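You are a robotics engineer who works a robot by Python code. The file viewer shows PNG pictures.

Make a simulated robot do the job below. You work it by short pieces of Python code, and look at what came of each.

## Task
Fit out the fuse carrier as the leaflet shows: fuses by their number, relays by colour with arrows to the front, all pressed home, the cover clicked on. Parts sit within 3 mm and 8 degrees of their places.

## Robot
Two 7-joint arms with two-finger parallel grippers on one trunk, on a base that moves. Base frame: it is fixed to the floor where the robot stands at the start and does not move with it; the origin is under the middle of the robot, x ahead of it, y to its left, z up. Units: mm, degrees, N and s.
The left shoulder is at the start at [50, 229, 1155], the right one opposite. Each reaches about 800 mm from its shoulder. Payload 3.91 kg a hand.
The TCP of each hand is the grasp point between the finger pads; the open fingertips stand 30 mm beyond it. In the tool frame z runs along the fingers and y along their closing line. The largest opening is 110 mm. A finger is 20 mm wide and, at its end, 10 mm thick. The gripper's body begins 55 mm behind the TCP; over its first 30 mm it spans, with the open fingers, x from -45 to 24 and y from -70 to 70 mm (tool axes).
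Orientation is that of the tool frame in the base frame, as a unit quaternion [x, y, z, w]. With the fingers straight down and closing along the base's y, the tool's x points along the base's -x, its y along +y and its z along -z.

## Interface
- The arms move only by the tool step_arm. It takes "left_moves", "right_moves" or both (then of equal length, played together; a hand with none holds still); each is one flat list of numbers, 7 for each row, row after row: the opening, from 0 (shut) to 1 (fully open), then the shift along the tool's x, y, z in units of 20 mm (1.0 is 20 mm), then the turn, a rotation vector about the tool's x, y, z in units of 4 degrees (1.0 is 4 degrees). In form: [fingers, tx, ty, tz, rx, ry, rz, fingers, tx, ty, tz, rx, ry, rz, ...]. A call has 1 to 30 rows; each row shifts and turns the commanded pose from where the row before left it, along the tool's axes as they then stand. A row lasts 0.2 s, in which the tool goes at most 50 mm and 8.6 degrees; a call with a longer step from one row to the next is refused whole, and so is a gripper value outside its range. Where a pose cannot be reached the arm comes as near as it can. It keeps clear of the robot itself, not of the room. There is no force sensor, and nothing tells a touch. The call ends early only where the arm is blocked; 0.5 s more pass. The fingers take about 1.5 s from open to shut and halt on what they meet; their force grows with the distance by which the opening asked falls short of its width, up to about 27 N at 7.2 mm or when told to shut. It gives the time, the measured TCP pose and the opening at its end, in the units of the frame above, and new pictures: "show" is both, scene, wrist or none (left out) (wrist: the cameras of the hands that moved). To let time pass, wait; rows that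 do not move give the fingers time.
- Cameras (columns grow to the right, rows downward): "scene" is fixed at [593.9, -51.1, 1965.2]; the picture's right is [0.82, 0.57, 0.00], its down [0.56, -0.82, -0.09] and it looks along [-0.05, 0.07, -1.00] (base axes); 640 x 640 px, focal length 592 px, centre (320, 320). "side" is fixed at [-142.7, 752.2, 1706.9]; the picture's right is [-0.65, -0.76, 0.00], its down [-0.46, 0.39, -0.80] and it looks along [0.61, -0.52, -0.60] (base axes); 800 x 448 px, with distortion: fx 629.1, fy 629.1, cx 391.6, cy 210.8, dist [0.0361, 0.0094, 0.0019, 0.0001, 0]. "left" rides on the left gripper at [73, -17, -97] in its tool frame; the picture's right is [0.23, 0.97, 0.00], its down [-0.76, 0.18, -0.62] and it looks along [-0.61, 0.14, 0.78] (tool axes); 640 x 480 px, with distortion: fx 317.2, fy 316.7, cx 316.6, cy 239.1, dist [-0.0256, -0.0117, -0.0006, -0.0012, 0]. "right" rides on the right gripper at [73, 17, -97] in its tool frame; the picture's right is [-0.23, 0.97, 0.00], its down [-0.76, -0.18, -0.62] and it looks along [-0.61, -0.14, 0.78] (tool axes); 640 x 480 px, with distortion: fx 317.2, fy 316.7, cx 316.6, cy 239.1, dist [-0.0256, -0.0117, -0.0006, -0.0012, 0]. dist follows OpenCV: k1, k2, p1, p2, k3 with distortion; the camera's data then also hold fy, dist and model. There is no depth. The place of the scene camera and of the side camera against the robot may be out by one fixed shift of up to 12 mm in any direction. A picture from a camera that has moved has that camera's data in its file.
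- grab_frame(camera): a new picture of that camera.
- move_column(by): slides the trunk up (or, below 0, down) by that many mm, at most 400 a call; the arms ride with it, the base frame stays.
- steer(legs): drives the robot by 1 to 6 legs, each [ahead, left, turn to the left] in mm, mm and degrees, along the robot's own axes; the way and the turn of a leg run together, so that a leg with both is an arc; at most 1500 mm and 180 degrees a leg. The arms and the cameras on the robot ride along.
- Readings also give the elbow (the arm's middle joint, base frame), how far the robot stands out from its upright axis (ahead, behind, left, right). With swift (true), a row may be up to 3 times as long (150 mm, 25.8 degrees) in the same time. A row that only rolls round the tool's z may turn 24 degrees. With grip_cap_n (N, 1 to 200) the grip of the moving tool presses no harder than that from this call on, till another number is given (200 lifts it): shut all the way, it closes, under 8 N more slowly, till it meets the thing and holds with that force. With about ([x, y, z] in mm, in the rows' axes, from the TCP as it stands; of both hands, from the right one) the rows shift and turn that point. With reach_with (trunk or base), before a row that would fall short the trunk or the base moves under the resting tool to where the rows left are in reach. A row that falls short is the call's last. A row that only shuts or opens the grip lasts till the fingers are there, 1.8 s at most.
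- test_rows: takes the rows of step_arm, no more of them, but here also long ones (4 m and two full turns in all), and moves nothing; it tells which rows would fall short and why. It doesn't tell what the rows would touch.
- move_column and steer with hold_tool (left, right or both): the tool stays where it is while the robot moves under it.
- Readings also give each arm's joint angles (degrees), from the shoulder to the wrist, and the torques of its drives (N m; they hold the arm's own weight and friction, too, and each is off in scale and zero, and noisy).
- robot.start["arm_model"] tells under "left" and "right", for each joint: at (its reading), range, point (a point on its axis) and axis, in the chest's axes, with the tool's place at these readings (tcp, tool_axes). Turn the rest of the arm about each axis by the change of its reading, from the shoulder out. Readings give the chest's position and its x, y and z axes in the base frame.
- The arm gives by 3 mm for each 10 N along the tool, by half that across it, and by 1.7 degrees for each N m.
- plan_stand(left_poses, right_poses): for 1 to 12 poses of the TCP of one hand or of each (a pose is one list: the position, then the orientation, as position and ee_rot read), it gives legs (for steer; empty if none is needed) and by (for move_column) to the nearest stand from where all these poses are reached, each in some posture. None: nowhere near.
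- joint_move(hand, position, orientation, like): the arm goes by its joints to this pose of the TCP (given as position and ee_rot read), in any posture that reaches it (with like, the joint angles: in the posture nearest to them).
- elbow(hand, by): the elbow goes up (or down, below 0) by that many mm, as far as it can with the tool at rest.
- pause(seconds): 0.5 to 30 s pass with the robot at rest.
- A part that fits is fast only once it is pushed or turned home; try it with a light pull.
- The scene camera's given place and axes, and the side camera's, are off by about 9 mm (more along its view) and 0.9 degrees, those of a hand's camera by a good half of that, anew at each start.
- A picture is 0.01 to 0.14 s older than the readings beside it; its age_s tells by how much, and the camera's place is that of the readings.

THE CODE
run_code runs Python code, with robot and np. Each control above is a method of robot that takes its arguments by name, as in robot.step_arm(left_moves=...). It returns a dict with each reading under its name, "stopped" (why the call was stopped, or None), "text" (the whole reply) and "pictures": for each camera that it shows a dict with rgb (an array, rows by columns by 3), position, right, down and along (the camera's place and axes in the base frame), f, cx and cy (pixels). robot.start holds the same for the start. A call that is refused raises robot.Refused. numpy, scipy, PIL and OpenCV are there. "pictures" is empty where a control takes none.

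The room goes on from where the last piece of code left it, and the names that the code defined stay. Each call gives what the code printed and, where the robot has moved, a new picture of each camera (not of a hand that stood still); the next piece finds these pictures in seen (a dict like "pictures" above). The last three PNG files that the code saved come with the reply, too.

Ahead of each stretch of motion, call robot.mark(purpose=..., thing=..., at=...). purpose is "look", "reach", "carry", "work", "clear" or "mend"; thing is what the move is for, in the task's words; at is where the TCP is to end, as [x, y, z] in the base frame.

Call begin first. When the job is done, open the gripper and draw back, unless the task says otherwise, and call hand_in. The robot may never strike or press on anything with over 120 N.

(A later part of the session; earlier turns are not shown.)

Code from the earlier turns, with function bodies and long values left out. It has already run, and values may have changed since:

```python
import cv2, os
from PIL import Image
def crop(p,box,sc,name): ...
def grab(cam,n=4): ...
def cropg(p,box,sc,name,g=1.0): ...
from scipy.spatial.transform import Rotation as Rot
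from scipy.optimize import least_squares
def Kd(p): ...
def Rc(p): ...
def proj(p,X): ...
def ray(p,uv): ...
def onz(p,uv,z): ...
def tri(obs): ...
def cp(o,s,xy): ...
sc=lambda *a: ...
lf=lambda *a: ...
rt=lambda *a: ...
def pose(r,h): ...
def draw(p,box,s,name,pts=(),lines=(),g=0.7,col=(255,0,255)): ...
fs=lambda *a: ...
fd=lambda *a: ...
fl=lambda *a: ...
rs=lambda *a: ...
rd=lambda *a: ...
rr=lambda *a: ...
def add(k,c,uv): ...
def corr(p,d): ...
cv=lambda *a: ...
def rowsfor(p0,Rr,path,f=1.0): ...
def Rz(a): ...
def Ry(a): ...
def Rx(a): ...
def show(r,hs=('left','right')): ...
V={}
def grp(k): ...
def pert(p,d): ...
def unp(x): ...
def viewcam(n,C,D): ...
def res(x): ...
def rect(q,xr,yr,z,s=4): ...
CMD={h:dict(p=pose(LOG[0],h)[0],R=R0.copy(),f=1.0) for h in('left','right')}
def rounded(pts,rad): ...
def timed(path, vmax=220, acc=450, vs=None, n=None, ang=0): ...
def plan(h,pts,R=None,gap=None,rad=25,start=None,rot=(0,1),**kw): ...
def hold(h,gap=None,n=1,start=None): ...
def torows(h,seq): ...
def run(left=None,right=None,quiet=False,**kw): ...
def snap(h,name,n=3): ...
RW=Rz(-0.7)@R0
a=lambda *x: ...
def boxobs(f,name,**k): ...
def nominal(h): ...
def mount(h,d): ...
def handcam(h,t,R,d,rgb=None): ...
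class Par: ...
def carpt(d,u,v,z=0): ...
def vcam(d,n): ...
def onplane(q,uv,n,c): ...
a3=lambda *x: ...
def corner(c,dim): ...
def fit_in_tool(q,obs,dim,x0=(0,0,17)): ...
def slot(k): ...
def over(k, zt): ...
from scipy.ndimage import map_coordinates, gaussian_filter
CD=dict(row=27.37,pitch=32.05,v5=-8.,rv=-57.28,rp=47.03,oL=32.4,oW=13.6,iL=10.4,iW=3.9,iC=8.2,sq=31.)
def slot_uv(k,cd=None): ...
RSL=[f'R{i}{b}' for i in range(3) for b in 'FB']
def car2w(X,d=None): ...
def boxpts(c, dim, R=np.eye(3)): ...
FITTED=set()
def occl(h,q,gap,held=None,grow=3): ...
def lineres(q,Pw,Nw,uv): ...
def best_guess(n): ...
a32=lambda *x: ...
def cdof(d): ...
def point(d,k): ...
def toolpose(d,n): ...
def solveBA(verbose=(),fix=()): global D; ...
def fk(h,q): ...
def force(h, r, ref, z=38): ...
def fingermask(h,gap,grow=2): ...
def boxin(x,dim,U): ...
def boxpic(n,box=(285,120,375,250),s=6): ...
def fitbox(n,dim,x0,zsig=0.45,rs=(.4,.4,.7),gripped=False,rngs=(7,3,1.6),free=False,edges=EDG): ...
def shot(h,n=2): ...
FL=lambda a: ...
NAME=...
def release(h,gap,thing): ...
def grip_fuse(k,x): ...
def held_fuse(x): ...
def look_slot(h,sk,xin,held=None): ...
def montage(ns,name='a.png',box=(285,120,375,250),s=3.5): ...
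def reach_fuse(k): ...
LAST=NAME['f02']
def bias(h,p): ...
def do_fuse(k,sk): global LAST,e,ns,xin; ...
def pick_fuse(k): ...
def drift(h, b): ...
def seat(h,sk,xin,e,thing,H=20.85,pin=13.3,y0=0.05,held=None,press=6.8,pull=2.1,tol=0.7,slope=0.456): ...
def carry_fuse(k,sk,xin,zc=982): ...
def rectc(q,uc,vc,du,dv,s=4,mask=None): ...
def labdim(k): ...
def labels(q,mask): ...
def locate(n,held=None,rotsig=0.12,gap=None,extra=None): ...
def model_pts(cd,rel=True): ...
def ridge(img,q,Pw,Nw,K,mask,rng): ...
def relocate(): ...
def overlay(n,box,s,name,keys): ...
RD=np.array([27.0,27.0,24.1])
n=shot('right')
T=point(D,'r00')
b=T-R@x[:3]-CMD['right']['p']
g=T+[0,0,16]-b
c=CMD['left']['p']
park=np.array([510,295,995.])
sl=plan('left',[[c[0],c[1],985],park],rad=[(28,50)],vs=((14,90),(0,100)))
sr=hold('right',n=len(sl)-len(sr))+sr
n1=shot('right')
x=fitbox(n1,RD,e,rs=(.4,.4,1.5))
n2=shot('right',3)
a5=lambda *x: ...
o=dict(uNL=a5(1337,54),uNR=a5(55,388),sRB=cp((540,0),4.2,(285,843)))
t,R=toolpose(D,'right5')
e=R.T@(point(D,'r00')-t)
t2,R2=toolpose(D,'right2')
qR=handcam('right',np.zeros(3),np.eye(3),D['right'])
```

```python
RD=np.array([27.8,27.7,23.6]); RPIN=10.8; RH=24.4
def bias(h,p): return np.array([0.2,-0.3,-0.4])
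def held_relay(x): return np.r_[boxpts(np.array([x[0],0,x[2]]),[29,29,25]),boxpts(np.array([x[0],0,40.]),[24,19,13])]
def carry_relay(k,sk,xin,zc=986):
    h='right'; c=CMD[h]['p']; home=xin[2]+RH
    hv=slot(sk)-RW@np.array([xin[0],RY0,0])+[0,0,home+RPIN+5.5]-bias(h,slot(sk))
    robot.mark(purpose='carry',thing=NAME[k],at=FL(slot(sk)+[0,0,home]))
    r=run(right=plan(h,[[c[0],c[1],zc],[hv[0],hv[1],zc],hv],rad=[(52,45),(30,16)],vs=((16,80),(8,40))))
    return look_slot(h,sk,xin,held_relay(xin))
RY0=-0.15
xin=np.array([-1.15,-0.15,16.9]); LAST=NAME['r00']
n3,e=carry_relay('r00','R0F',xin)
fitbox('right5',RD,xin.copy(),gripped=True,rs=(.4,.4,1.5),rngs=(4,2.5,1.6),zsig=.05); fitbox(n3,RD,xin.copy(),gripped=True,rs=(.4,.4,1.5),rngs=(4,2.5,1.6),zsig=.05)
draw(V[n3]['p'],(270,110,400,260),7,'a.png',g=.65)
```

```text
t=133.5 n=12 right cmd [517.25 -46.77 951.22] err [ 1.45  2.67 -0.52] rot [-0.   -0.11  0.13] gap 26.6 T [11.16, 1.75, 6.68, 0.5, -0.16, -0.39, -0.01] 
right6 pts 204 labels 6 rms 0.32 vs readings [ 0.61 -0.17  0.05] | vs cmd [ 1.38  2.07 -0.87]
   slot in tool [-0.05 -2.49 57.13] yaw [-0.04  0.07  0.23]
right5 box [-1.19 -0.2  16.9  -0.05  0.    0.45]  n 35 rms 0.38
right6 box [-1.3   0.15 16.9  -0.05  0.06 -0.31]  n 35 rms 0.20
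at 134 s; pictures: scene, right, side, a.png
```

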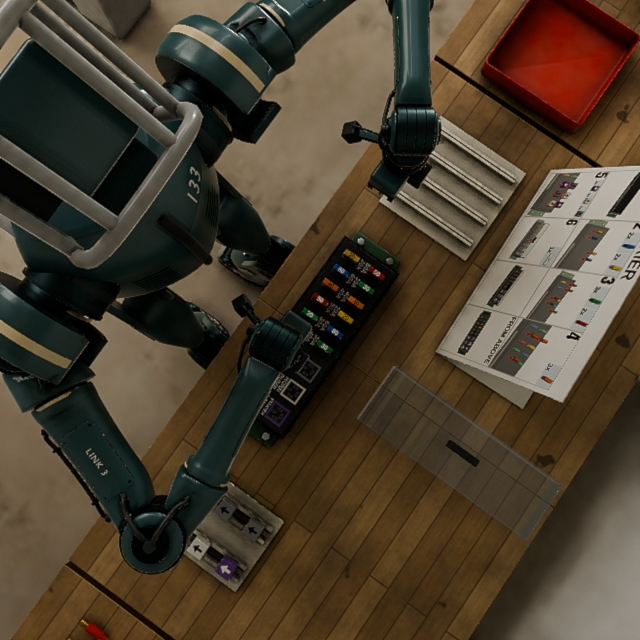

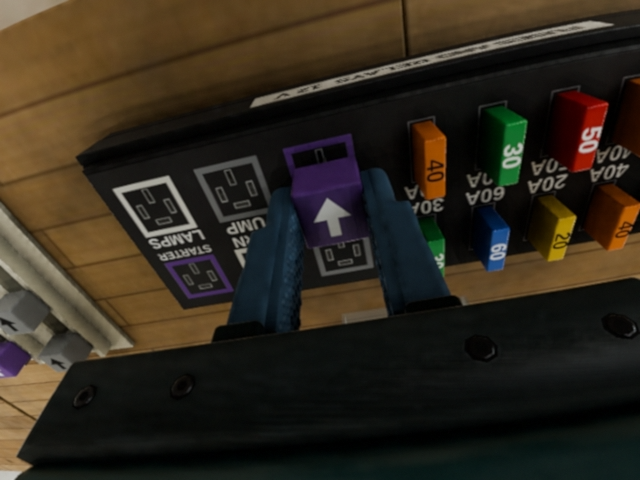

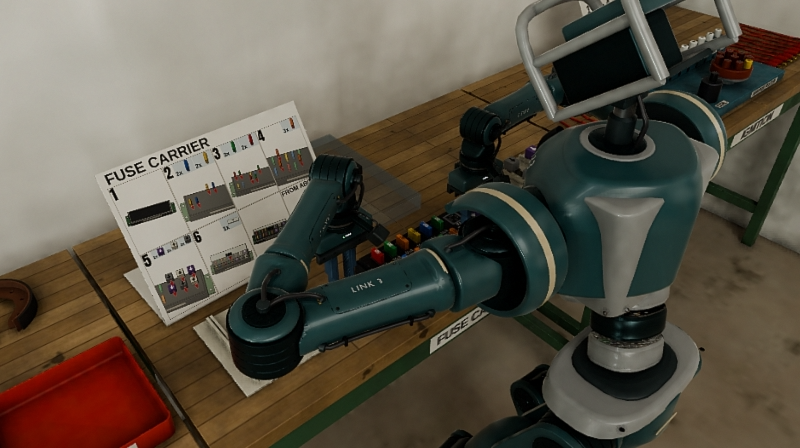

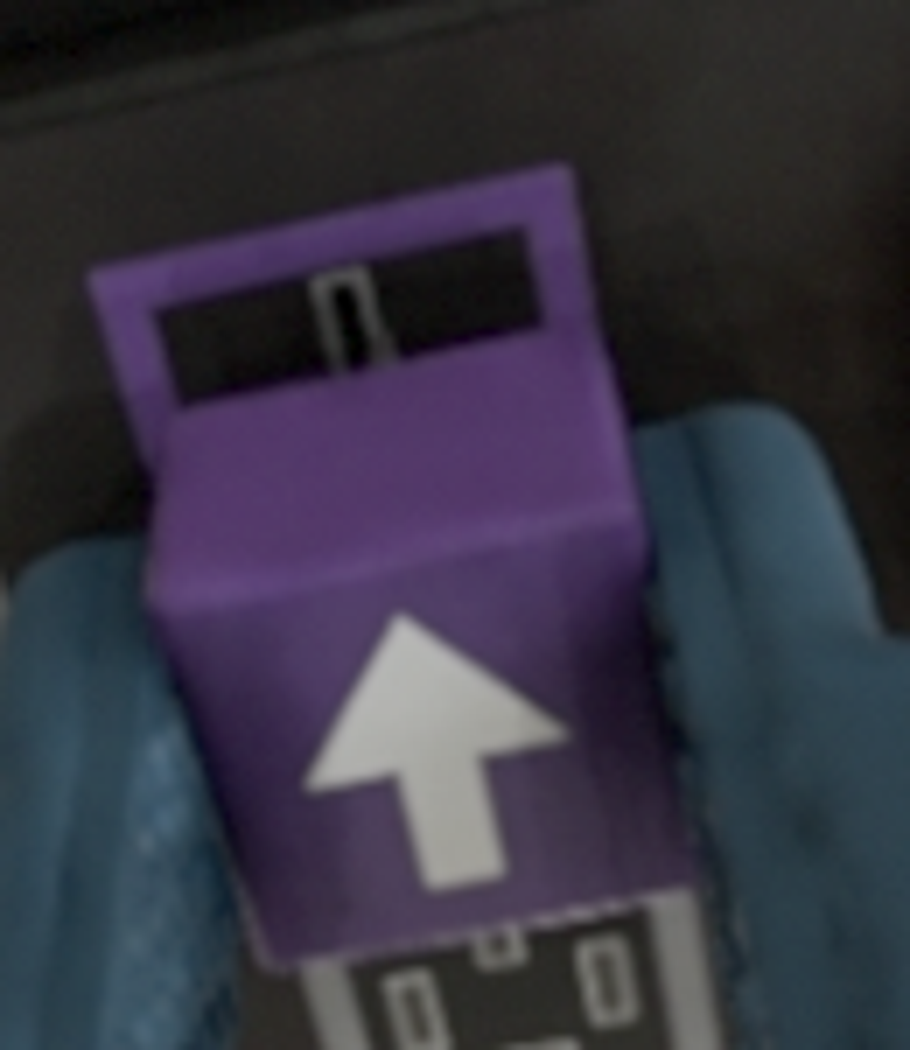

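```python
RY0=0.05; xin=np.array([-1.25,0.05,16.9])
ns,ok=seat('right','R0F',xin,e,NAME['r00'],H=RH,pin=RPIN,y0=RY0,held=held_relay(xin),slope=0.44,press=7.0); print(ok)
montage(ns,box=(275,125,385,255),s=3.6)
```

```text
t=134.2 n=2 right cmd [516.43 -48.47 948.03] err [ 1.77  0.97 -1.53] rot [-0.   -0.11  0.13] gap 26.6 T [10.76, 1.78, 6.73, 0.88, -0.16, -0.41, -0.01] 
right7 pts 198 labels 5 rms 0.33 vs readings [-0.35  0.87  0.58] | vs cmd [ 1.37  1.74 -1.04]
   slot in tool [-0.85 -0.44 53.77] yaw [-0.06  0.05  0.23]
t=135.5 n=5 right cmd [516.02 -48.96 928.56] err [1.38 0.56 5.94] rot [ 0.34 -0.23  0.24] gap 26.6 T [5.97, 2.32, 2.05, -0.06, -0.19, -0.3, -0.06] 
right8 pts 200 labels 4 rms 0.33 vs readings [0.39 1.73 0.12] | vs cmd [0.95 1.81 6.39]
   slot in tool [-1.52 -0.23 41.73] yaw [ 0.21 -0.14  0.25]
   pressed F [  0.28  -0.28 -17.13] depth left 0.43, along the sight line -0.18
t=136.2 n=2 right cmd [516.02 -48.96 938.08] err [ 1.48  0.46 -3.58] rot [ 0.46 -0.    0.24] gap 26.6 T [12.02, 2.66, 7.3, 1.37, 0.13, 0.3, -0.02] 
right9 pts 200 labels 4 rms 0.32 vs readings [0.06 0.81 0.24] | vs cmd [ 1.09  1.74 -3.13]
   slot in tool [-1.5  -0.2  41.73] yaw [0.26 0.02 0.27]
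   pulled F [-0.9  -3.35  5.08] rise 0.00
True
at 136 s; pictures: scene, right, side, a.png
```

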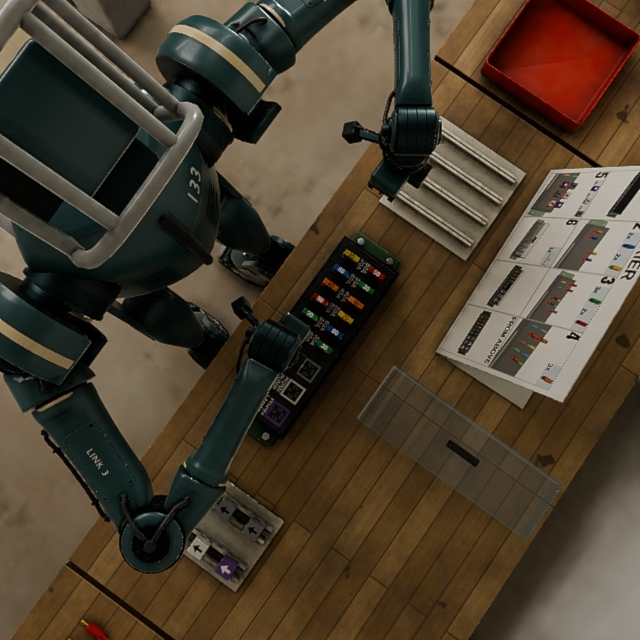

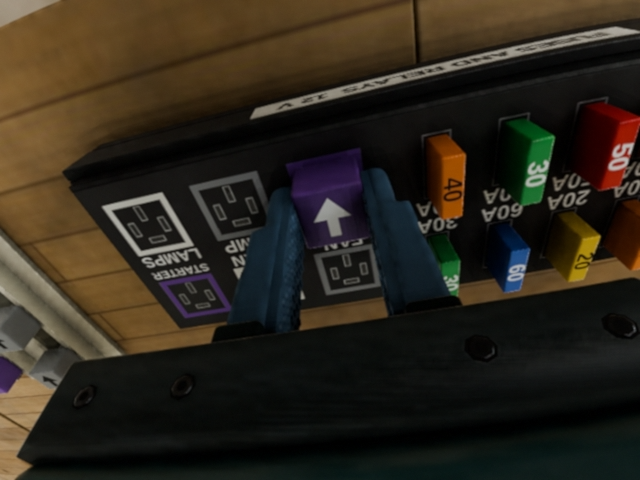

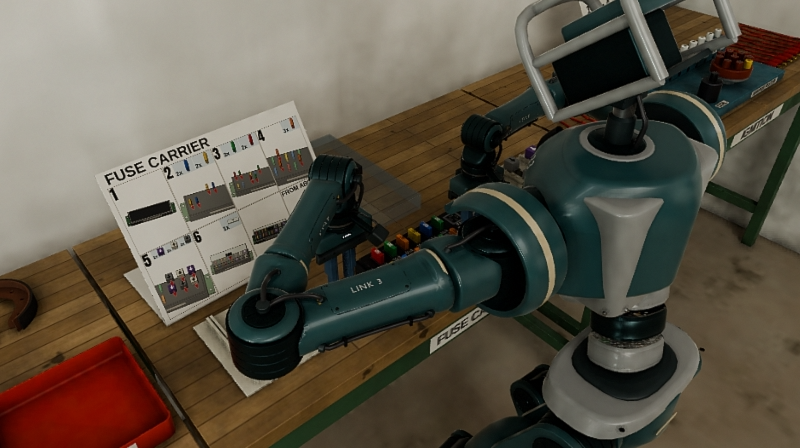

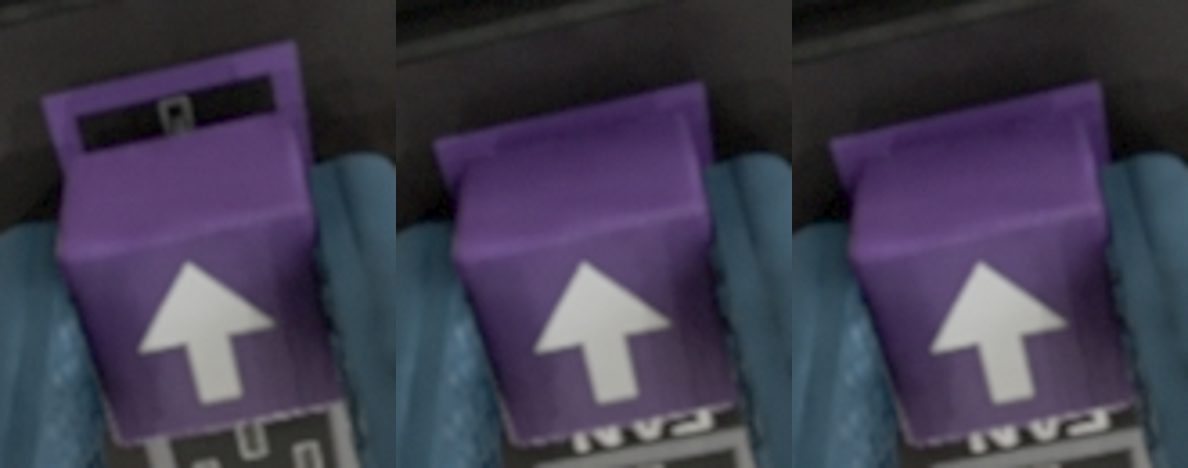

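```python
def arrow(n,x,dark):
    v=V[n]; qt=handcam('right',np.zeros(3),np.eye(3),D['right']); s=6
    us=np.arange(-12.5,12.51,1/s); UU,VV=np.meshgrid(us,us*0.85,indexing='ij')
    uv=proj(qt,np.c_[UU.ravel()+x[0],VV.ravel()+x[1],np.full(UU.size,x[2])]).astype(np.float32)
    im=cv2.remap(v['p']['rgb'][...,1].astype(np.float32),uv[:,0].reshape(UU.shape),uv[:,1].reshape(UU.shape),cv2.INTER_LINEAR)
    if dark: im=-im
    lo=np.percentile(im,45); hi=np.percentile(im,90); m=(im>0.5*(lo+hi)).astype(np.uint8)
    k,lab,st,cen=cv2.connectedComponentsWithStats(m); i=lab[len(us)//2,len(us)//2]; m=lab==i
    c=np.array([UU[m].mean()+x[0],VV[m].mean()+x[1]]); print('   arrow centroid',c,'area %.1f'%(m.sum()/s/s*0.85)); return c
c0=arrow('right6',np.array([-1.4,-0.15,17.0]),False); arrow('right5',np.array([-1.4,-0.15,17.0]),False); AOFF=c0-[-1.42,-0.17]
RY0=-0.15; RH=24.7
def bias(h,p): return np.array([0.4,0.0,-0.4]) if p[1]<-250 else np.array([0.8,0.8,-0.7])
def pick_relay(k):
    h='right'; T=point(D,k); g=T+[0,0,16.5]-bias(h,T); c=CMD[h]['p']; dark=not NAME[k].startswith('purple')
    robot.mark(purpose='reach',thing=NAME[k],at=FL(T+[0,0,16.5]))
    s=plan(h,[[c[0],c[1],978],[g[0],g[1],978],g],rad=[(20,45),(60,44)],vs=((14,85),(18,60)))
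    up=False
    for w in s:
        up=up or w['p'][2]>965
        if up: w['f']=41/110
    r=run(right=s)
    n=shot(h); t,R=best_guess(n); e=R.T@(T-t); x=fitbox(n,RD,np.r_[e[:2],0.6*e[2]+0.4*16.5+0.3],rs=(.4,.4,1.5),zsig=0.6); print('expected',e,'actual-cmd',T-R@x[:3]-CMD[h]['p'])
    a_=arrow(n,x,dark)-AOFF; print('   by arrow',a_)
    assert np.abs(a_).max()<4 and np.abs(a_-e[:2]).max()<3.2
    if abs(a_[1])>2.3: run(right=plan(h,[CMD[h]['p']+R@[0,a_[1]*0.8,0]],n=1))
    r=run(right=hold(h,gap=0)); n2=shot(h)
    x2=fitbox(n2,RD,np.r_[a_[0],0,x[2]],gripped=True,rs=(.4,.4,1.5),rngs=(3,1.6),zsig=0.2)
    a2=arrow(n2,x2,dark)-AOFF; print('   by arrow',a2)
    assert 25<r['right_finger_gap']<28.5
    return n,n2,np.array([a2[0],RY0,x2[2]])
def do_relay(k,sk):
    global LAST,xin,ns,e
    release('right',35,LAST)
    n0,n2,xin=pick_relay(k); LAST=NAME[k]
    n3,e=carry_relay(k,sk,xin)
    a3_=arrow(n3,xin,not NAME[k].startswith('purple'))-AOFF; print('   at the socket',a3_); dx=a3_[0]-xin[0]
    if abs(dx)>0.6: print('SLIPPED',dx); xin[2]+=dx/0.8; xin[0]+=0.2*dx
    ns,ok=seat('right',sk,xin,e,NAME[k],H=RH,pin=RPIN,y0=RY0,held=held_relay(xin),slope=0.44,press=7.3); print('OK' if ok else 'FAILED')
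    box=(275,125,385,255)
    Image.fromarray(np.hstack([boxpic(n,box,2.4) for n in(n0,n2)]+[draw(V[n]['p'],box,2.4,None,g=.6) for n in dict.fromkeys([n3]+ns)])).save(k+'.png')
    return ok
do_relay('r12','R2B')
```

```text
arrow centroid [-0.96 -0.28] area 124.6
   arrow centroid [-0.98 -0.24] area 125.7
t=140.4 n=15 right cmd [ 650.62 -413.07  900.  ] err [-0.62 -0.73 -2.4 ] rot [ 0.34 -0.    0.01] gap 41.1 T [9.55, 4.02, 6.9, 0.73, -0.21, -0.38, 0.07] 
right10 box [-0.77  0.43 15.34 -0.33  0.15  0.66]  n 57 rms 0.40
expected [-1.1   0.43 14.56] actual-cmd [-0.38 -0.5  -1.56]
   arrow centroid [-0.41  0.13] area 127.1
   by arrow [-0.88  0.24]
t=141.1 n=1 right cmd [ 650.62 -413.07  900.  ] err [-0.82 -0.93 -2.4 ] rot [ 0.34 -0.    0.01] gap 26.9 T [10.04, 3.19, 7.25, 0.27, -0.12, -0.31, 0.03] 
right11 box [-0.81 -0.07 15.59  0.03 -0.18  0.34]  n 33 rms 0.52
   arrow centroid [-0.91 -0.25] area 127.5
   by arrow [-1.37 -0.13]
t=143.9 n=12 right cmd [ 569.33 -142.54  950.51] err [-1.43  1.74 -0.31] rot [0.34 0.11 0.01] gap 26.9 T [10.77, 1.56, 6.64, 0.19, -0.19, -0.36, 0.02] 
right12 pts 113 labels 5 rms 0.48 vs readings [ 0.81 -0.14 -0.21] | vs cmd [-1.37  1.86 -1.15]
   slot in tool [-3.62 -1.42 56.13] yaw [0.25 0.07 0.02]
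   arrow centroid [-0.89 -0.31] area 125.6
   at the socket [-1.36 -0.2 ]
t=144.5 n=2 right cmd [ 570.8  -143.47  947.32] err [-0.    0.07 -0.32] rot [ 0.34 -0.    0.01] gap 26.9 T [10.65, 2.29, 6.56, 0.29, -0.19, -0.39, 0.0] 
right13 pts 109 labels 4 rms 0.53 vs readings [-0.13  1.32  0.84] | vs cmd [-0.76  1.56 -0.31]
   slot in tool [-1.45 -0.23 53.79] yaw [ 0.26 -0.01  0.02]
t=145.8 n=5 right cmd [ 570.88 -143.55  926.52] err [0.12 0.95 6.78] rot [ 0.46 -0.   -0.1 ] gap 26.9 T [6.28, 1.97, 2.92, -0.96, -0.8, -0.46, 0.01] 
right14 pts 95 labels 4 rms 0.56 vs readings [-0.31  0.51 -0.25] | vs cmd [-0.68  1.63  6.87]
   slot in tool [-1.25 -0.16 40.17] yaw [ 0.27 -0.08  0.07]
   pressed F [  2.56   0.14 -14.91] depth left -0.12, along the sight line 0.16
t=146.5 n=2 right cmd [ 570.88 -143.55  935.8 ] err [ 0.22  0.95 -2.5 ] rot [ 0.46  0.11 -0.1 ] gap 26.9 T [13.32, 3.6, 8.22, 0.64, -0.22, 0.23, 0.02] 
right15 pts 95 labels 4 rms 0.56 vs readings [ 0.01  0.64 -0.08] | vs cmd [-0.57  1.64 -2.39]
   slot in tool [-1.24 -0.15 40.18] yaw [0.24 0.07 0.07]
   pulled F [-0.58 -2.9   8.15] rise 0.01
OK
at 147 s; pictures: scene, right, side, r12.png
```

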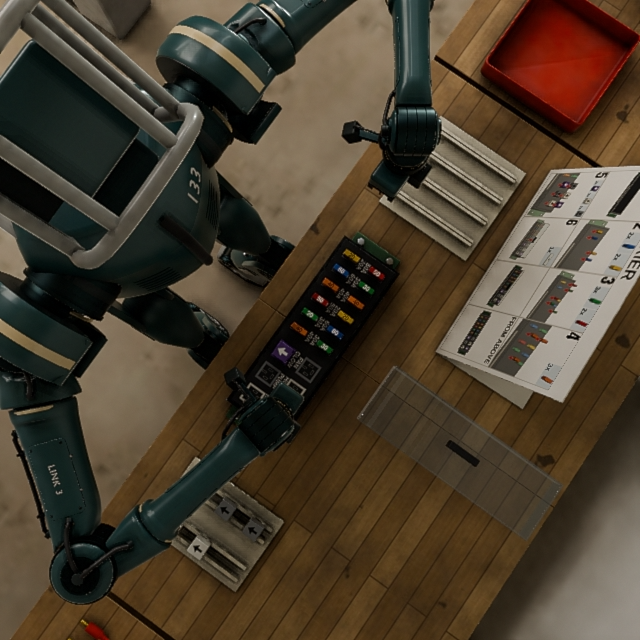

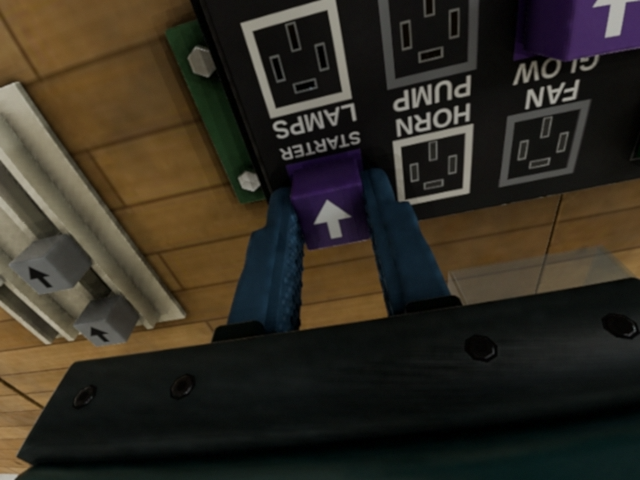

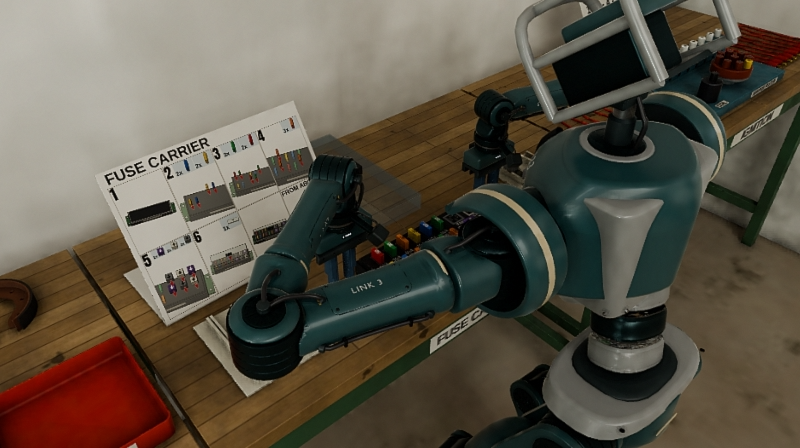

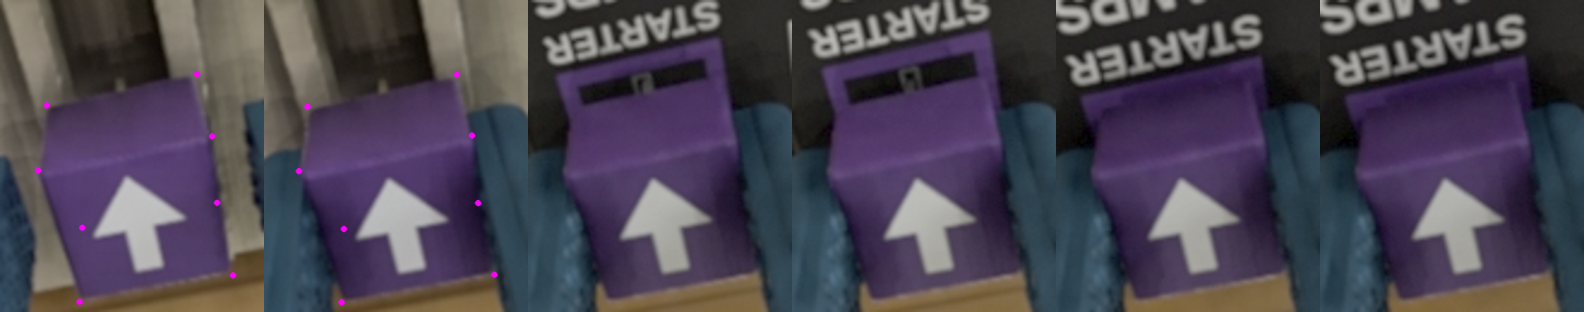

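```python
def bias(h,p): return np.array([0.0,-0.1,-0.8]) if p[1]<-250 else np.array([0.0,1.4,-0.8])
do_relay('r10','R2F')
```

```text
t=150.0 n=12 right cmd [ 530.93 -411.1   900.4 ] err [-0.03  1.3  -2.1 ] rot [ 0.23 -0.    0.01] gap 41.1 T [5.19, 5.25, 6.65, 0.84, -0.19, -0.39, 0.04] 
right16 box [-0.73 -2.32 16.31 -0.04  0.12 -0.63]  n 58 rms 0.37
expected [-0.36 -1.13 14.81] actual-cmd [-0.7   2.2  -0.98]
   arrow centroid [-0.68 -2.94] area 112.3
   by arrow [-1.14 -2.82]
t=150.5 n=1 right cmd [ 530.9  -413.36  900.4 ] err [ 0.4   1.46 -3.2 ] rot [ 0.23 -0.    0.01] gap 41.1 T [5.08, 4.56, 6.71, 0.49, -0.05, -0.3, 0.01] 
t=151.3 n=1 right cmd [ 530.9  -413.36  900.4 ] err [ 0.5   1.46 -3.2 ] rot [ 0.23 -0.    0.01] gap 26.7 T [5.47, 4.81, 6.45, 0.56, -0.15, -0.29, 0.04] 
right17 box [-0.44 -0.12 16.07 -0.03  0.16  0.15]  n 36 rms 0.27
   arrow centroid [-0.33 -0.38] area 111.4
   by arrow [-0.8  -0.27]
t=154.2 n=12 right cmd [ 516.62 -142.47  951.09] err [1.18 0.57 0.71] rot [ 0.34 -0.12  0.01] gap 26.7 T [9.99, 2.25, 6.21, 0.59, -0.03, -0.3, -0.03] 
right18 pts 133 labels 0 rms 0.40 vs readings [-0.1   0.74  0.1 ] | vs cmd [0.7  1.29 0.38]
   slot in tool [ 0.03 -0.25 58.26] yaw [ 0.2  -0.12  0.  ]
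   arrow centroid [-0.46 -0.24] area 112.0
   at the socket [-0.93 -0.13]
t=155.1 n=3 right cmd [ 515.92 -142.58  939.41] err [ 1.58 -0.02  0.89] rot [ 0.23 -0.23  0.01] gap 26.7 T [8.33, 2.28, 5.12, 0.56, 0.04, -0.38, 0.02] 
right19 pts 111 labels 0 rms 0.39 vs readings [-0.07  1.32  0.59] | vs cmd [1.55 1.41 1.7 ]
   slot in tool [ 0.23 -0.19 47.89] yaw [ 0.14 -0.21  0.04]
   F [-0.27  0.4  -4.91]
t=156.0 n=3 right cmd [ 515.92 -142.58  926.72] err [1.28 1.18 6.18] rot [ 0.11 -0.46 -0.1 ] gap 26.7 T [5.44, 0.98, 2.3, 0.66, 0.3, -0.78, 0.08] 
right20 pts 105 labels 0 rms 0.39 vs readings [ 0.68  0.29 -0.4 ] | vs cmd [1.4  1.51 5.75]
   slot in tool [ 0.18 -0.21 39.25] yaw [ 0.07 -0.42 -0.02]
   pressed F [ -1.34   2.5  -15.56] depth left -1.52, along the sight line 0.71
t=156.6 n=2 right cmd [ 515.92 -142.58  934.6 ] err [ 1.38  1.18 -1.7 ] rot [ 0.11 -0.34  0.01] gap 26.7 T [9.76, 1.82, 6.45, 1.72, 0.37, -0.42, 0.08] 
right21 pts 105 labels 0 rms 0.38 vs readings [ 0.73  0.31 -0.5 ] | vs cmd [ 1.51  1.53 -2.23]
   slot in tool [ 0.24 -0.22 39.15] yaw [ 0.05 -0.33 -0.02]
   pulled F [-2.02  0.74  1.85] rise -0.10
OK
at 157 s; pictures: scene, right, side, r10.png
```

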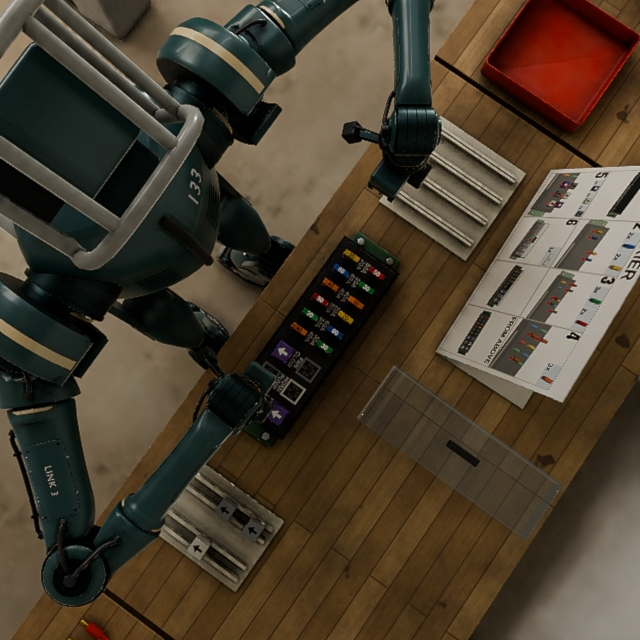

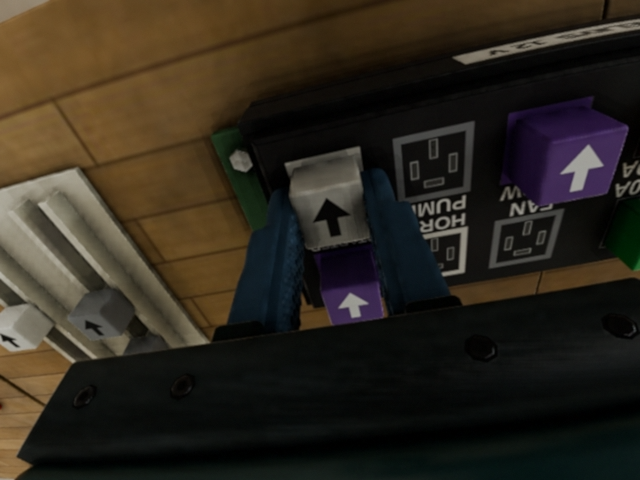

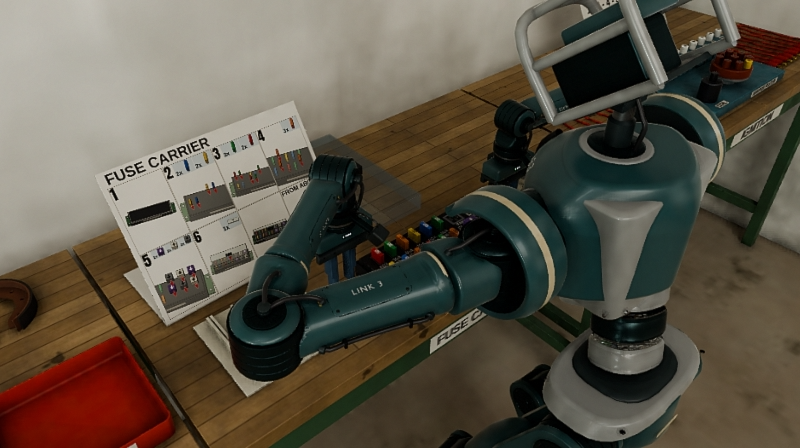

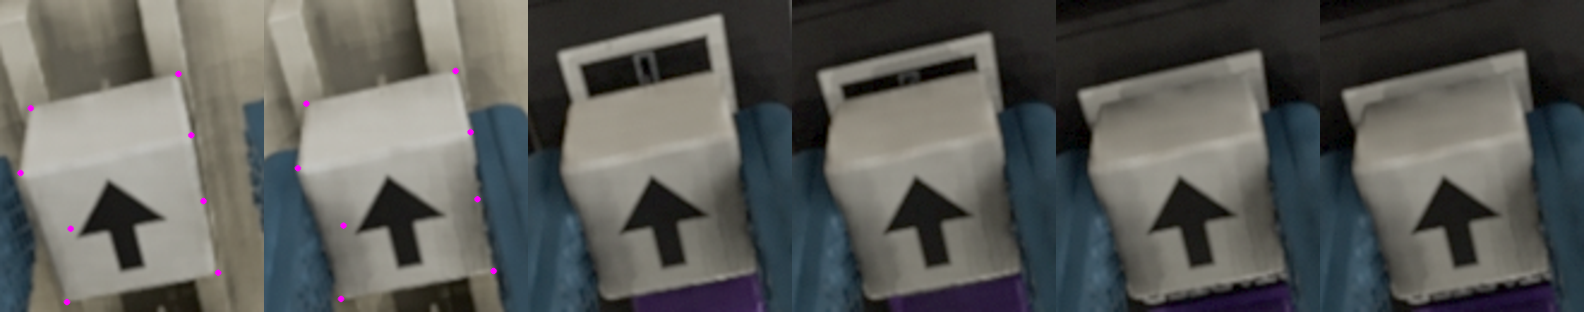

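```python
def pick_relay(k):
    h='right'; T=point(D,k); g=T+[0,0,16.5]-bias(h,T); c=CMD[h]['p']; dark=not NAME[k].startswith('purple')
    robot.mark(purpose='reach',thing=NAME[k],at=FL(T+[0,0,16.5]))
    s=plan(h,[[c[0],c[1],978],[g[0],g[1],978],g],rad=[(20,45),(60,44)],vs=((14,85),(18,60)))
    up=False
    for w in s:
        up=up or w['p'][2]>965
        if up: w['f']=41/110
    r=run(right=s)
    n=shot(h); t,R=best_guess(n); e=R.T@(T-t); x=fitbox(n,RD,np.r_[e[:2],0.6*e[2]+0.4*15.8],rs=(.4,.4,1.5),zsig=0.6); print('expected',e,'actual-cmd',T-R@x[:3]-CMD[h]['p'])
    z=0.5*(x[2]-(1.2 if NAME[k].startswith('white') else 0.3))+0.5*(e[2]+0.4); x[0]+=(x[2]-z)*0.6; x[2]=z
    a_=arrow(n,x,dark)-AOFF; print('   by arrow',a_,z)
    assert np.abs(a_).max()<4 and np.abs(a_-e[:2]).max()<3.2
    if abs(a_[1])>2.6: run(right=plan(h,[CMD[h]['p']+R@[0,a_[1]*0.8,0]],n=1))
    r=run(right=hold(h,gap=0)); n2=shot(h)
    x2=fitbox(n2,RD,np.r_[a_[0],0,z],gripped=True,rs=(.4,.4,1.5),rngs=(3,1.6),zsig=0.05)
    a2=arrow(n2,x2,dark)-AOFF; print('   by arrow',a2)
    assert 25<r['right_finger_gap']<28.5
    return n,n2,np.array([a2[0],RY0,x2[2]])
def bias(h,p): return np.array([0.0,0.5,-1.2]) if p[1]<-250 else np.array([0.2,1.4,-0.6])
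do_relay('r11','R1B')
```

```text
t=160.0 n=12 right cmd [ 590.59 -412.55  900.8 ] err [-1.39  0.65 -0.9 ] rot [ 0.11 -0.34  0.01] gap 40.7 T [7.74, 4.81, 7.01, 0.67, -0.16, -0.39, 0.07] 
right22 box [-1.58 -0.65 18.22 -0.09  0.16 -0.48]  n 58 rms 0.51
expected [-1.39 -0.33 16.67] actual-cmd [-1.68  1.15  0.51]
   arrow centroid [-0.79 -0.99] area 109.6
   by arrow [-1.26 -0.88] 17.045413298400064
t=160.5 n=1 right cmd [ 590.59 -412.55  900.8 ] err [-1.29  0.65 -1.1 ] rot [ 0.11 -0.34  0.01] gap 27.2 T [7.82, 4.61, 7.01, 0.58, -0.11, -0.34, 0.04] 
right23 box [-0.94  0.05 17.05 -0.03  0.06 -0.12]  n 36 rms 0.16
   arrow centroid [-0.84 -0.24] area 109.8
   by arrow [-1.3  -0.12]
t=163.5 n=13 right cmd [570.59 -96.15 951.87] err [ 2.21  0.35 -0.67] rot [ 0.12  0.11 -0.22] gap 27.3 T [11.68, 2.16, 6.78, 0.82, -0.14, -0.35, 0.01] 
right24 pts 76 labels 5 rms 0.44 vs readings [-1.    0.55  0.39] | vs cmd [ 0.06  1.04 -0.3 ]
   slot in tool [-1.54  0.07 58.34] yaw [0.14 0.11 0.02]
   arrow centroid [-0.89 -0.16] area 108.9
   at the socket [-1.35 -0.04]
t=164.4 n=3 right cmd [570.81 -95.99 941.07] err [0.29 0.19 1.33] rot [0.12 0.11 0.01] gap 27.3 T [10.05, 1.74, 5.42, 0.26, -0.2, -0.39, 0.01] 
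right25 pts 63 labels 5 rms 0.47 vs readings [-0.02  0.6   0.28] | vs cmd [0.48 1.23 1.93]
   slot in tool [-0.88 -0.24 49.78] yaw [0.11 0.09 0.06]
   F [ 0.4   0.31 -5.17]
t=165.3 n=3 right cmd [570.81 -95.99 928.07] err [ 0.49 -0.21  6.93] rot [0.12 0.23 0.01] gap 27.3 T [7.57, 2.35, 3.34, -0.25, -0.7, -0.69, 0.06] 
right26 pts 58 labels 4 rms 0.47 vs readings [0.14 1.63 0.18] | vs cmd [0.56 1.25 6.74]
   slot in tool [-0.88 -0.24 41.58] yaw [0.12 0.22 0.16]
   pressed F [  2.55   1.23 -14.17] depth left -0.16, along the sight line 0.80
t=165.8 n=2 right cmd [570.81 -95.99 937.32] err [ 0.59 -0.21 -2.32] rot [0.23 0.23 0.13] gap 27.3 T [14.05, 2.65, 8.4, -0.15, -0.43, -0.18, -0.03] 
right27 pts 58 labels 4 rms 0.45 vs readings [-0.25  0.8   0.3 ] | vs cmd [ 0.61  1.21 -2.52]
   slot in tool [-0.87 -0.24 41.57] yaw [0.16 0.27 0.17]
   pulled F [ 1.6  -1.06  5.43] rise -0.02
OK
at 166 s; pictures: scene, right, side, r11.png
```

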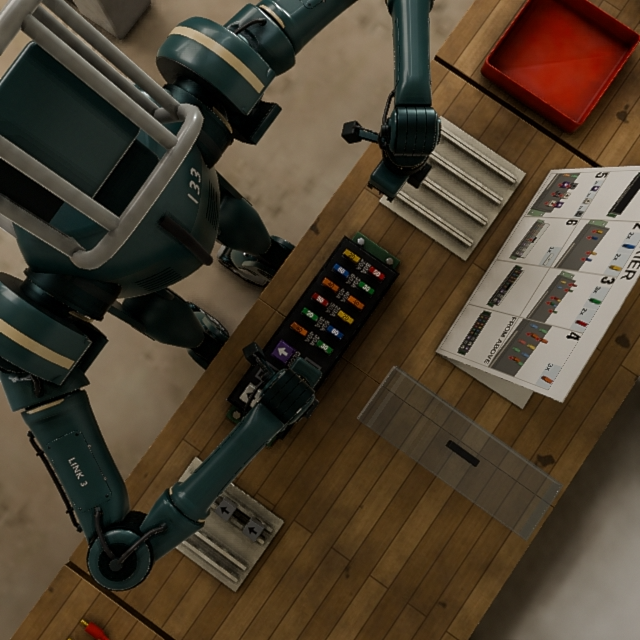

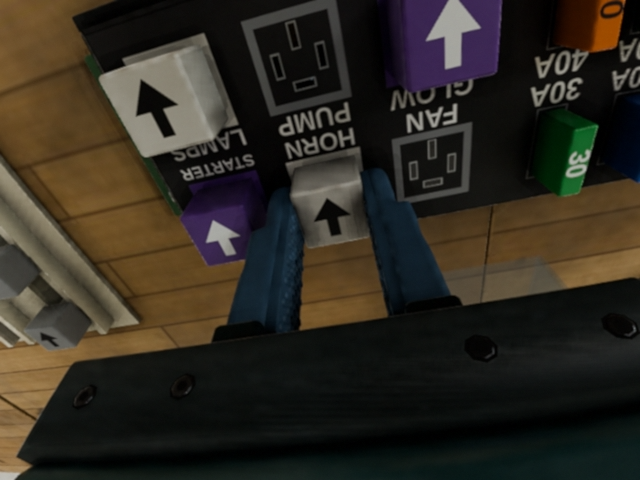

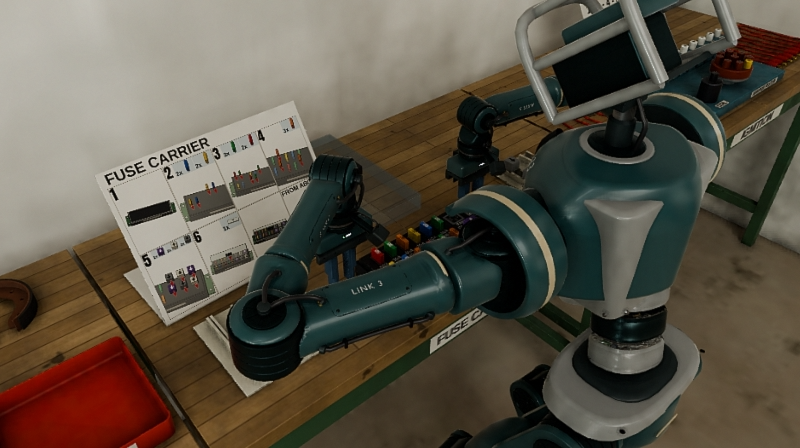

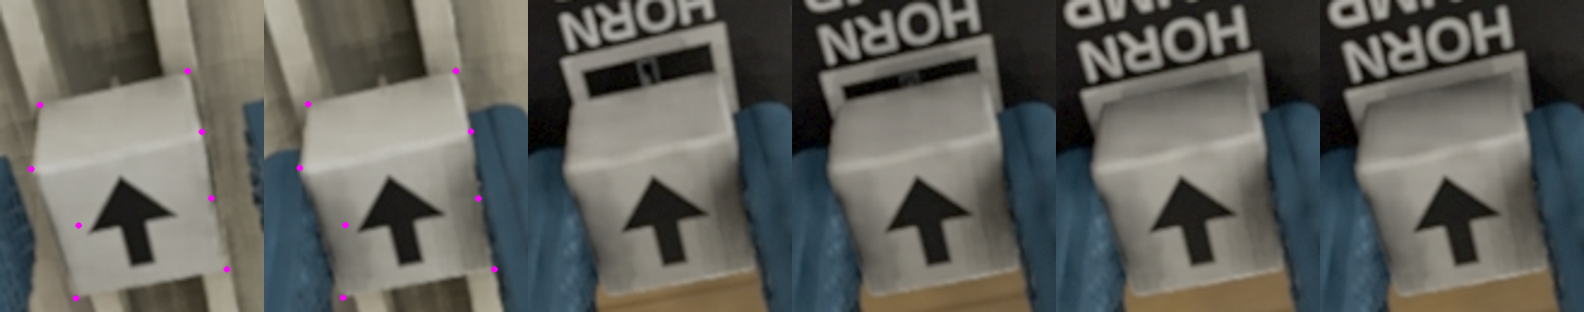

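```python
AOFF=AOFF-[0.33,0]
do_relay('r01','R1F')
```

```text
t=169.2 n=11 right cmd [ 591.71 -332.87  900.8 ] err [-0.91  0.27 -3.  ] rot [0.   0.   0.13] gap 40.9 T [8.37, 3.64, 6.76, 0.83, -0.16, -0.38, 0.03] 
right28 box [ 0.02  0.29 15.56  0.08  0.02 -0.29]  n 57 rms 0.38
expected [-0.92  0.33 14.85] actual-cmd [ 0.02  0.21 -2.14]
   arrow centroid [0.43 0.09] area 111.1
   by arrow [0.3 0.2] 15.25471052120466
t=170.0 n=1 right cmd [ 591.71 -332.87  900.8 ] err [-1.21  0.67 -3.  ] rot [0.   0.   0.13] gap 26.6 T [8.7, 3.41, 6.84, 0.66, -0.13, -0.33, 0.02] 
right29 box [-0.29  0.07 15.26 -0.08 -0.05 -0.31]  n 34 rms 0.28
   arrow centroid [ 0.04 -0.1 ] area 109.2
   by arrow [-0.09  0.01]
t=172.8 n=12 right cmd [517.71 -95.48 950.09] err [-1.41 -0.42 -0.29] rot [0.   0.   0.13] gap 26.6 T [10.46, 2.04, 6.21, 0.78, -0.15, -0.35, 0.04] 
right30 pts 20 labels 0 rms 0.48 vs readings [-0.91  1.11  0.78] | vs cmd [-2.53  0.44  0.74]
Traceback (most recent call last):
  File "code50", line 36, in do_relay
    n3,e=carry_relay(k,sk,xin)
         ~~~~~~~~~~~^^^^^^^^^^
  File "code48", line 10, in carry_relay
    return look_slot(h,sk,xin,held_relay(xin))
  File "code30", line 10, in look_slot
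    n=shot(h); t,R=locate(n,held_fuse(xin) if held is None else held); e=R.T@(slot(sk)-t); print('   slot in tool',e,'yaw',np.degrees(Rot.from_matrix(R@(Rz(D['car'][2])@R0).T).as_rotvec())); return n,e
                   ~~~~~~^^^^^^^^^^^^^^^^^^^^^^^^^^^^^^^^^^^^^^^^^^^^
  File "code40", line 47, in locate
    assert len(idx)+10*len(LX)>40
           ^^^^^^^^^^^^^^^^^^^^^^
AssertionError
at 173 s; pictures: scene, right, side
```

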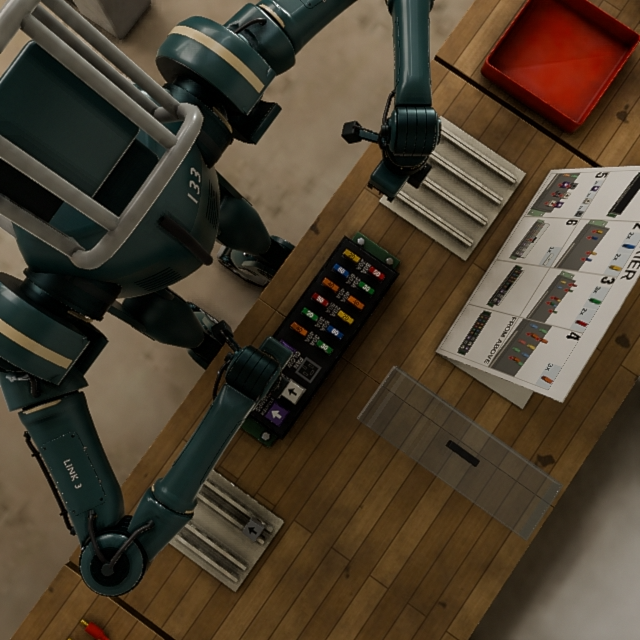

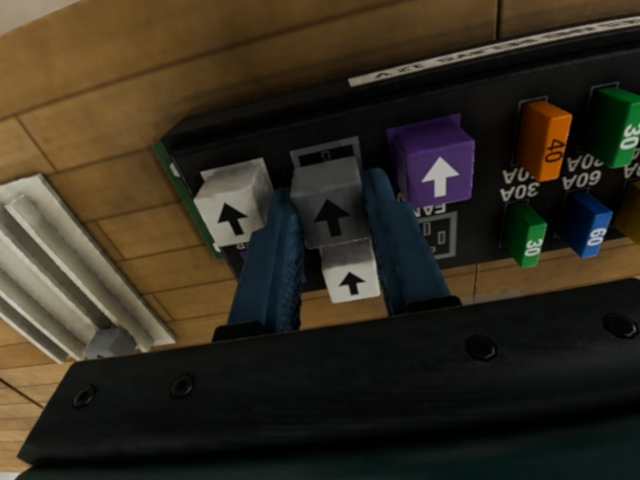

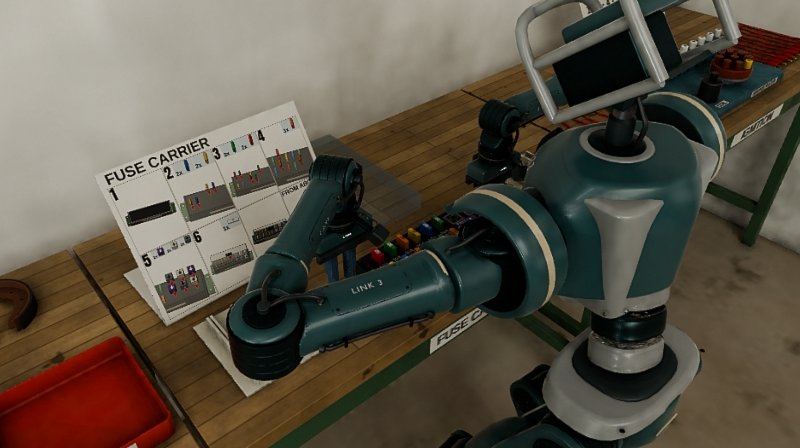

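```python
OUT=16.85
def occl2(h,q,gap,held):
    m=fingermask(h,gap,0); qt=handcam(h,np.zeros(3),np.eye(3),D[h])
    def fill(uv):
        if np.all(np.abs(uv)<3000): cv2.fillConvexPoly(m,cv2.convexHull(np.round(uv).astype(np.int32)),1)
    for s in(-1,1): fill(proj(qt,boxpts(np.array([0,s*(gap/2+7),-55]),[24,19,17])))
    if held is not None: fill(proj(qt,held[:8]))
    for k in FITTED:
        X=car2w(boxpts(slot_uv(k),[28.6,8.6,21.2] if k[0]=='S' else [28,28,25]))
        if np.all((X-q['position'])@q['along']>20): fill(proj(q,X))
    return cv2.dilate(m,np.ones((3,3),np.uint8))
def edge_pts():
    P=[];N=[]
    for k in RSL:
        c=slot_uv(k)
        for n_ in([-1,0,0],[1,0,0],[0,1,0],[0,-1,0]):
            n_=np.array(n_,float)
            if n_[0]*c[0]<0: continue
            for t in np.linspace(-15,15,16): P.append(c+n_*OUT+np.cross(n_,[0,0,1])*t); N.append(n_)
    return car2w(np.array(P)),np.array(N)@Rz(D['car'][2]).T
def edges(img,q,mask,rng):
    Pw,Nw=edge_pts(); out=[]; t=np.arange(-rng-.5,rng+.51,.1)
    for i in range(len(Pw)):
        if (Pw[i]-q['position'])@q['along']<30: continue
        u=proj(q,Pw[i]+np.outer(t,Nw[i]))
        if u.min()<3 or u[:,0].max()>636 or u[:,1].max()>476 or mask[np.round(u[:,1]).astype(int),np.round(u[:,0]).astype(int)].any(): continue
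        pr=map_coordinates(img,u[:,::-1].T,order=1); g=pr[:-10]-pr[10:]; j=np.argmax(g)
        if 0<j<len(g)-1 and g[j]>10:
            dj=0.5*(g[j-1]-g[j+1])/(g[j-1]-2*g[j]+g[j+1]-1e-9); out.append((Pw[i],Nw[i],proj(q,Pw[i]+Nw[i]*(t[5+j]+.1*dj))[0],t[5+j]+.1*dj))
    return [np.array([o[i] for o in out]) for i in range(4)]
def locate(n,held=None,rotsig=0.12,gap=None):
    v=V[n]; h=v['cam']; img=gaussian_filter(v['p']['rgb'].astype(float).max(2),0.5)
    t,R=best_guess(n); gap=v['r'][h+'_finger_gap'] if gap is None else gap
    P,N,K=model_pts(CD); Pw=car2w(P); Nw=N@Rz(D['car'][2]).T
    cam=lambda x:handcam(h,t+x[:3],Rot.from_rotvec(np.radians(x[3:])).as_matrix()@R,D[h],v['p']['rgb'])
    x=np.array([0,0.7,0.2,0,0,0.]) if h=='right' else np.array([0,0,-.3,0,0,0.])
    for rng in(2.0,1.3,0.8,0.6):
        q=cam(x); m2=occl2(h,q,gap,held); idx,uv=ridge(img,q,Pw,Nw,K,cv2.dilate(m2,np.ones((3,3),np.uint8)),min(rng,1.5)); LX,Lu=labels(q,m2); EP,EN,Eu,Et=edges(img,q,m2,rng)
        f=lambda x:np.r_[lineres(cam(x),Pw[idx],Nw[idx],uv)/0.5 if len(idx) else [],lineres(cam(x),EP,EN,Eu)/0.5 if len(EP) else [],(proj(cam(x),LX)-Lu).ravel()/0.2 if len(LX) else [],x[3:]/rotsig,x[:3]/1.2]
        s=least_squares(f,x,loss='soft_l1'); x=s.x
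    v['tool']=(t+x[:3],Rot.from_rotvec(np.radians(x[3:])).as_matrix()@R); v['q']=cam(x); v['dbg']=np.r_[uv,Eu.reshape(-1,2),Lu]
    print(n,'pts',len(idx),'edges',len(EP),'labels',len(LX),'rms %.2f'%(np.sqrt(np.mean(s.fun[:-6]**2))),'vs readings',x[:3],'| vs cmd',t+x[:3]-v['cmd']['p'], 'edge off %.2f'%(np.median(Et) if len(Et) else 0))
    assert len(idx)+len(EP)+10*len(LX)>40
    return v['tool']
_F=set(FITTED); FITTED-= {'R1B'}; locate('right24',held_relay(np.array([-1.3,0,17.]))); FITTED-={'R2F'}; locate('right18',held_relay(np.array([0,0,15.]))); FITTED.update(_F)
n3='right30'; t,R=locate(n3,held_relay(xin)); e=R.T@(slot('R1F')-t); print(e,xin, arrow(n3,xin,True)-AOFF)
draw(V[n3]['p'],(180,80,640,290),3.3,'a.png',pts=V[n3]['dbg'],g=.6)
```

```text
right24 pts 91 edges 112 labels 8 rms 0.64 vs readings [-1.04  0.53  0.45] | vs cmd [ 0.02  1.02 -0.25] edge off -0.11
right18 pts 157 edges 162 labels 1 rms 0.45 vs readings [-0.25  0.73  0.6 ] | vs cmd [0.55 1.28 0.88] edge off -0.01
right30 pts 65 edges 94 labels 2 rms 0.47 vs readings [0.07 1.47 0.  ] | vs cmd [-1.55  0.81 -0.04] edge off -0.04
   arrow centroid [-0.04 -0.04] area 109.6
[-1.95  0.42 56.82] [-0.09 -0.15 15.26] [-0.18  0.07]
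at 173 s; pictures: a.png
```

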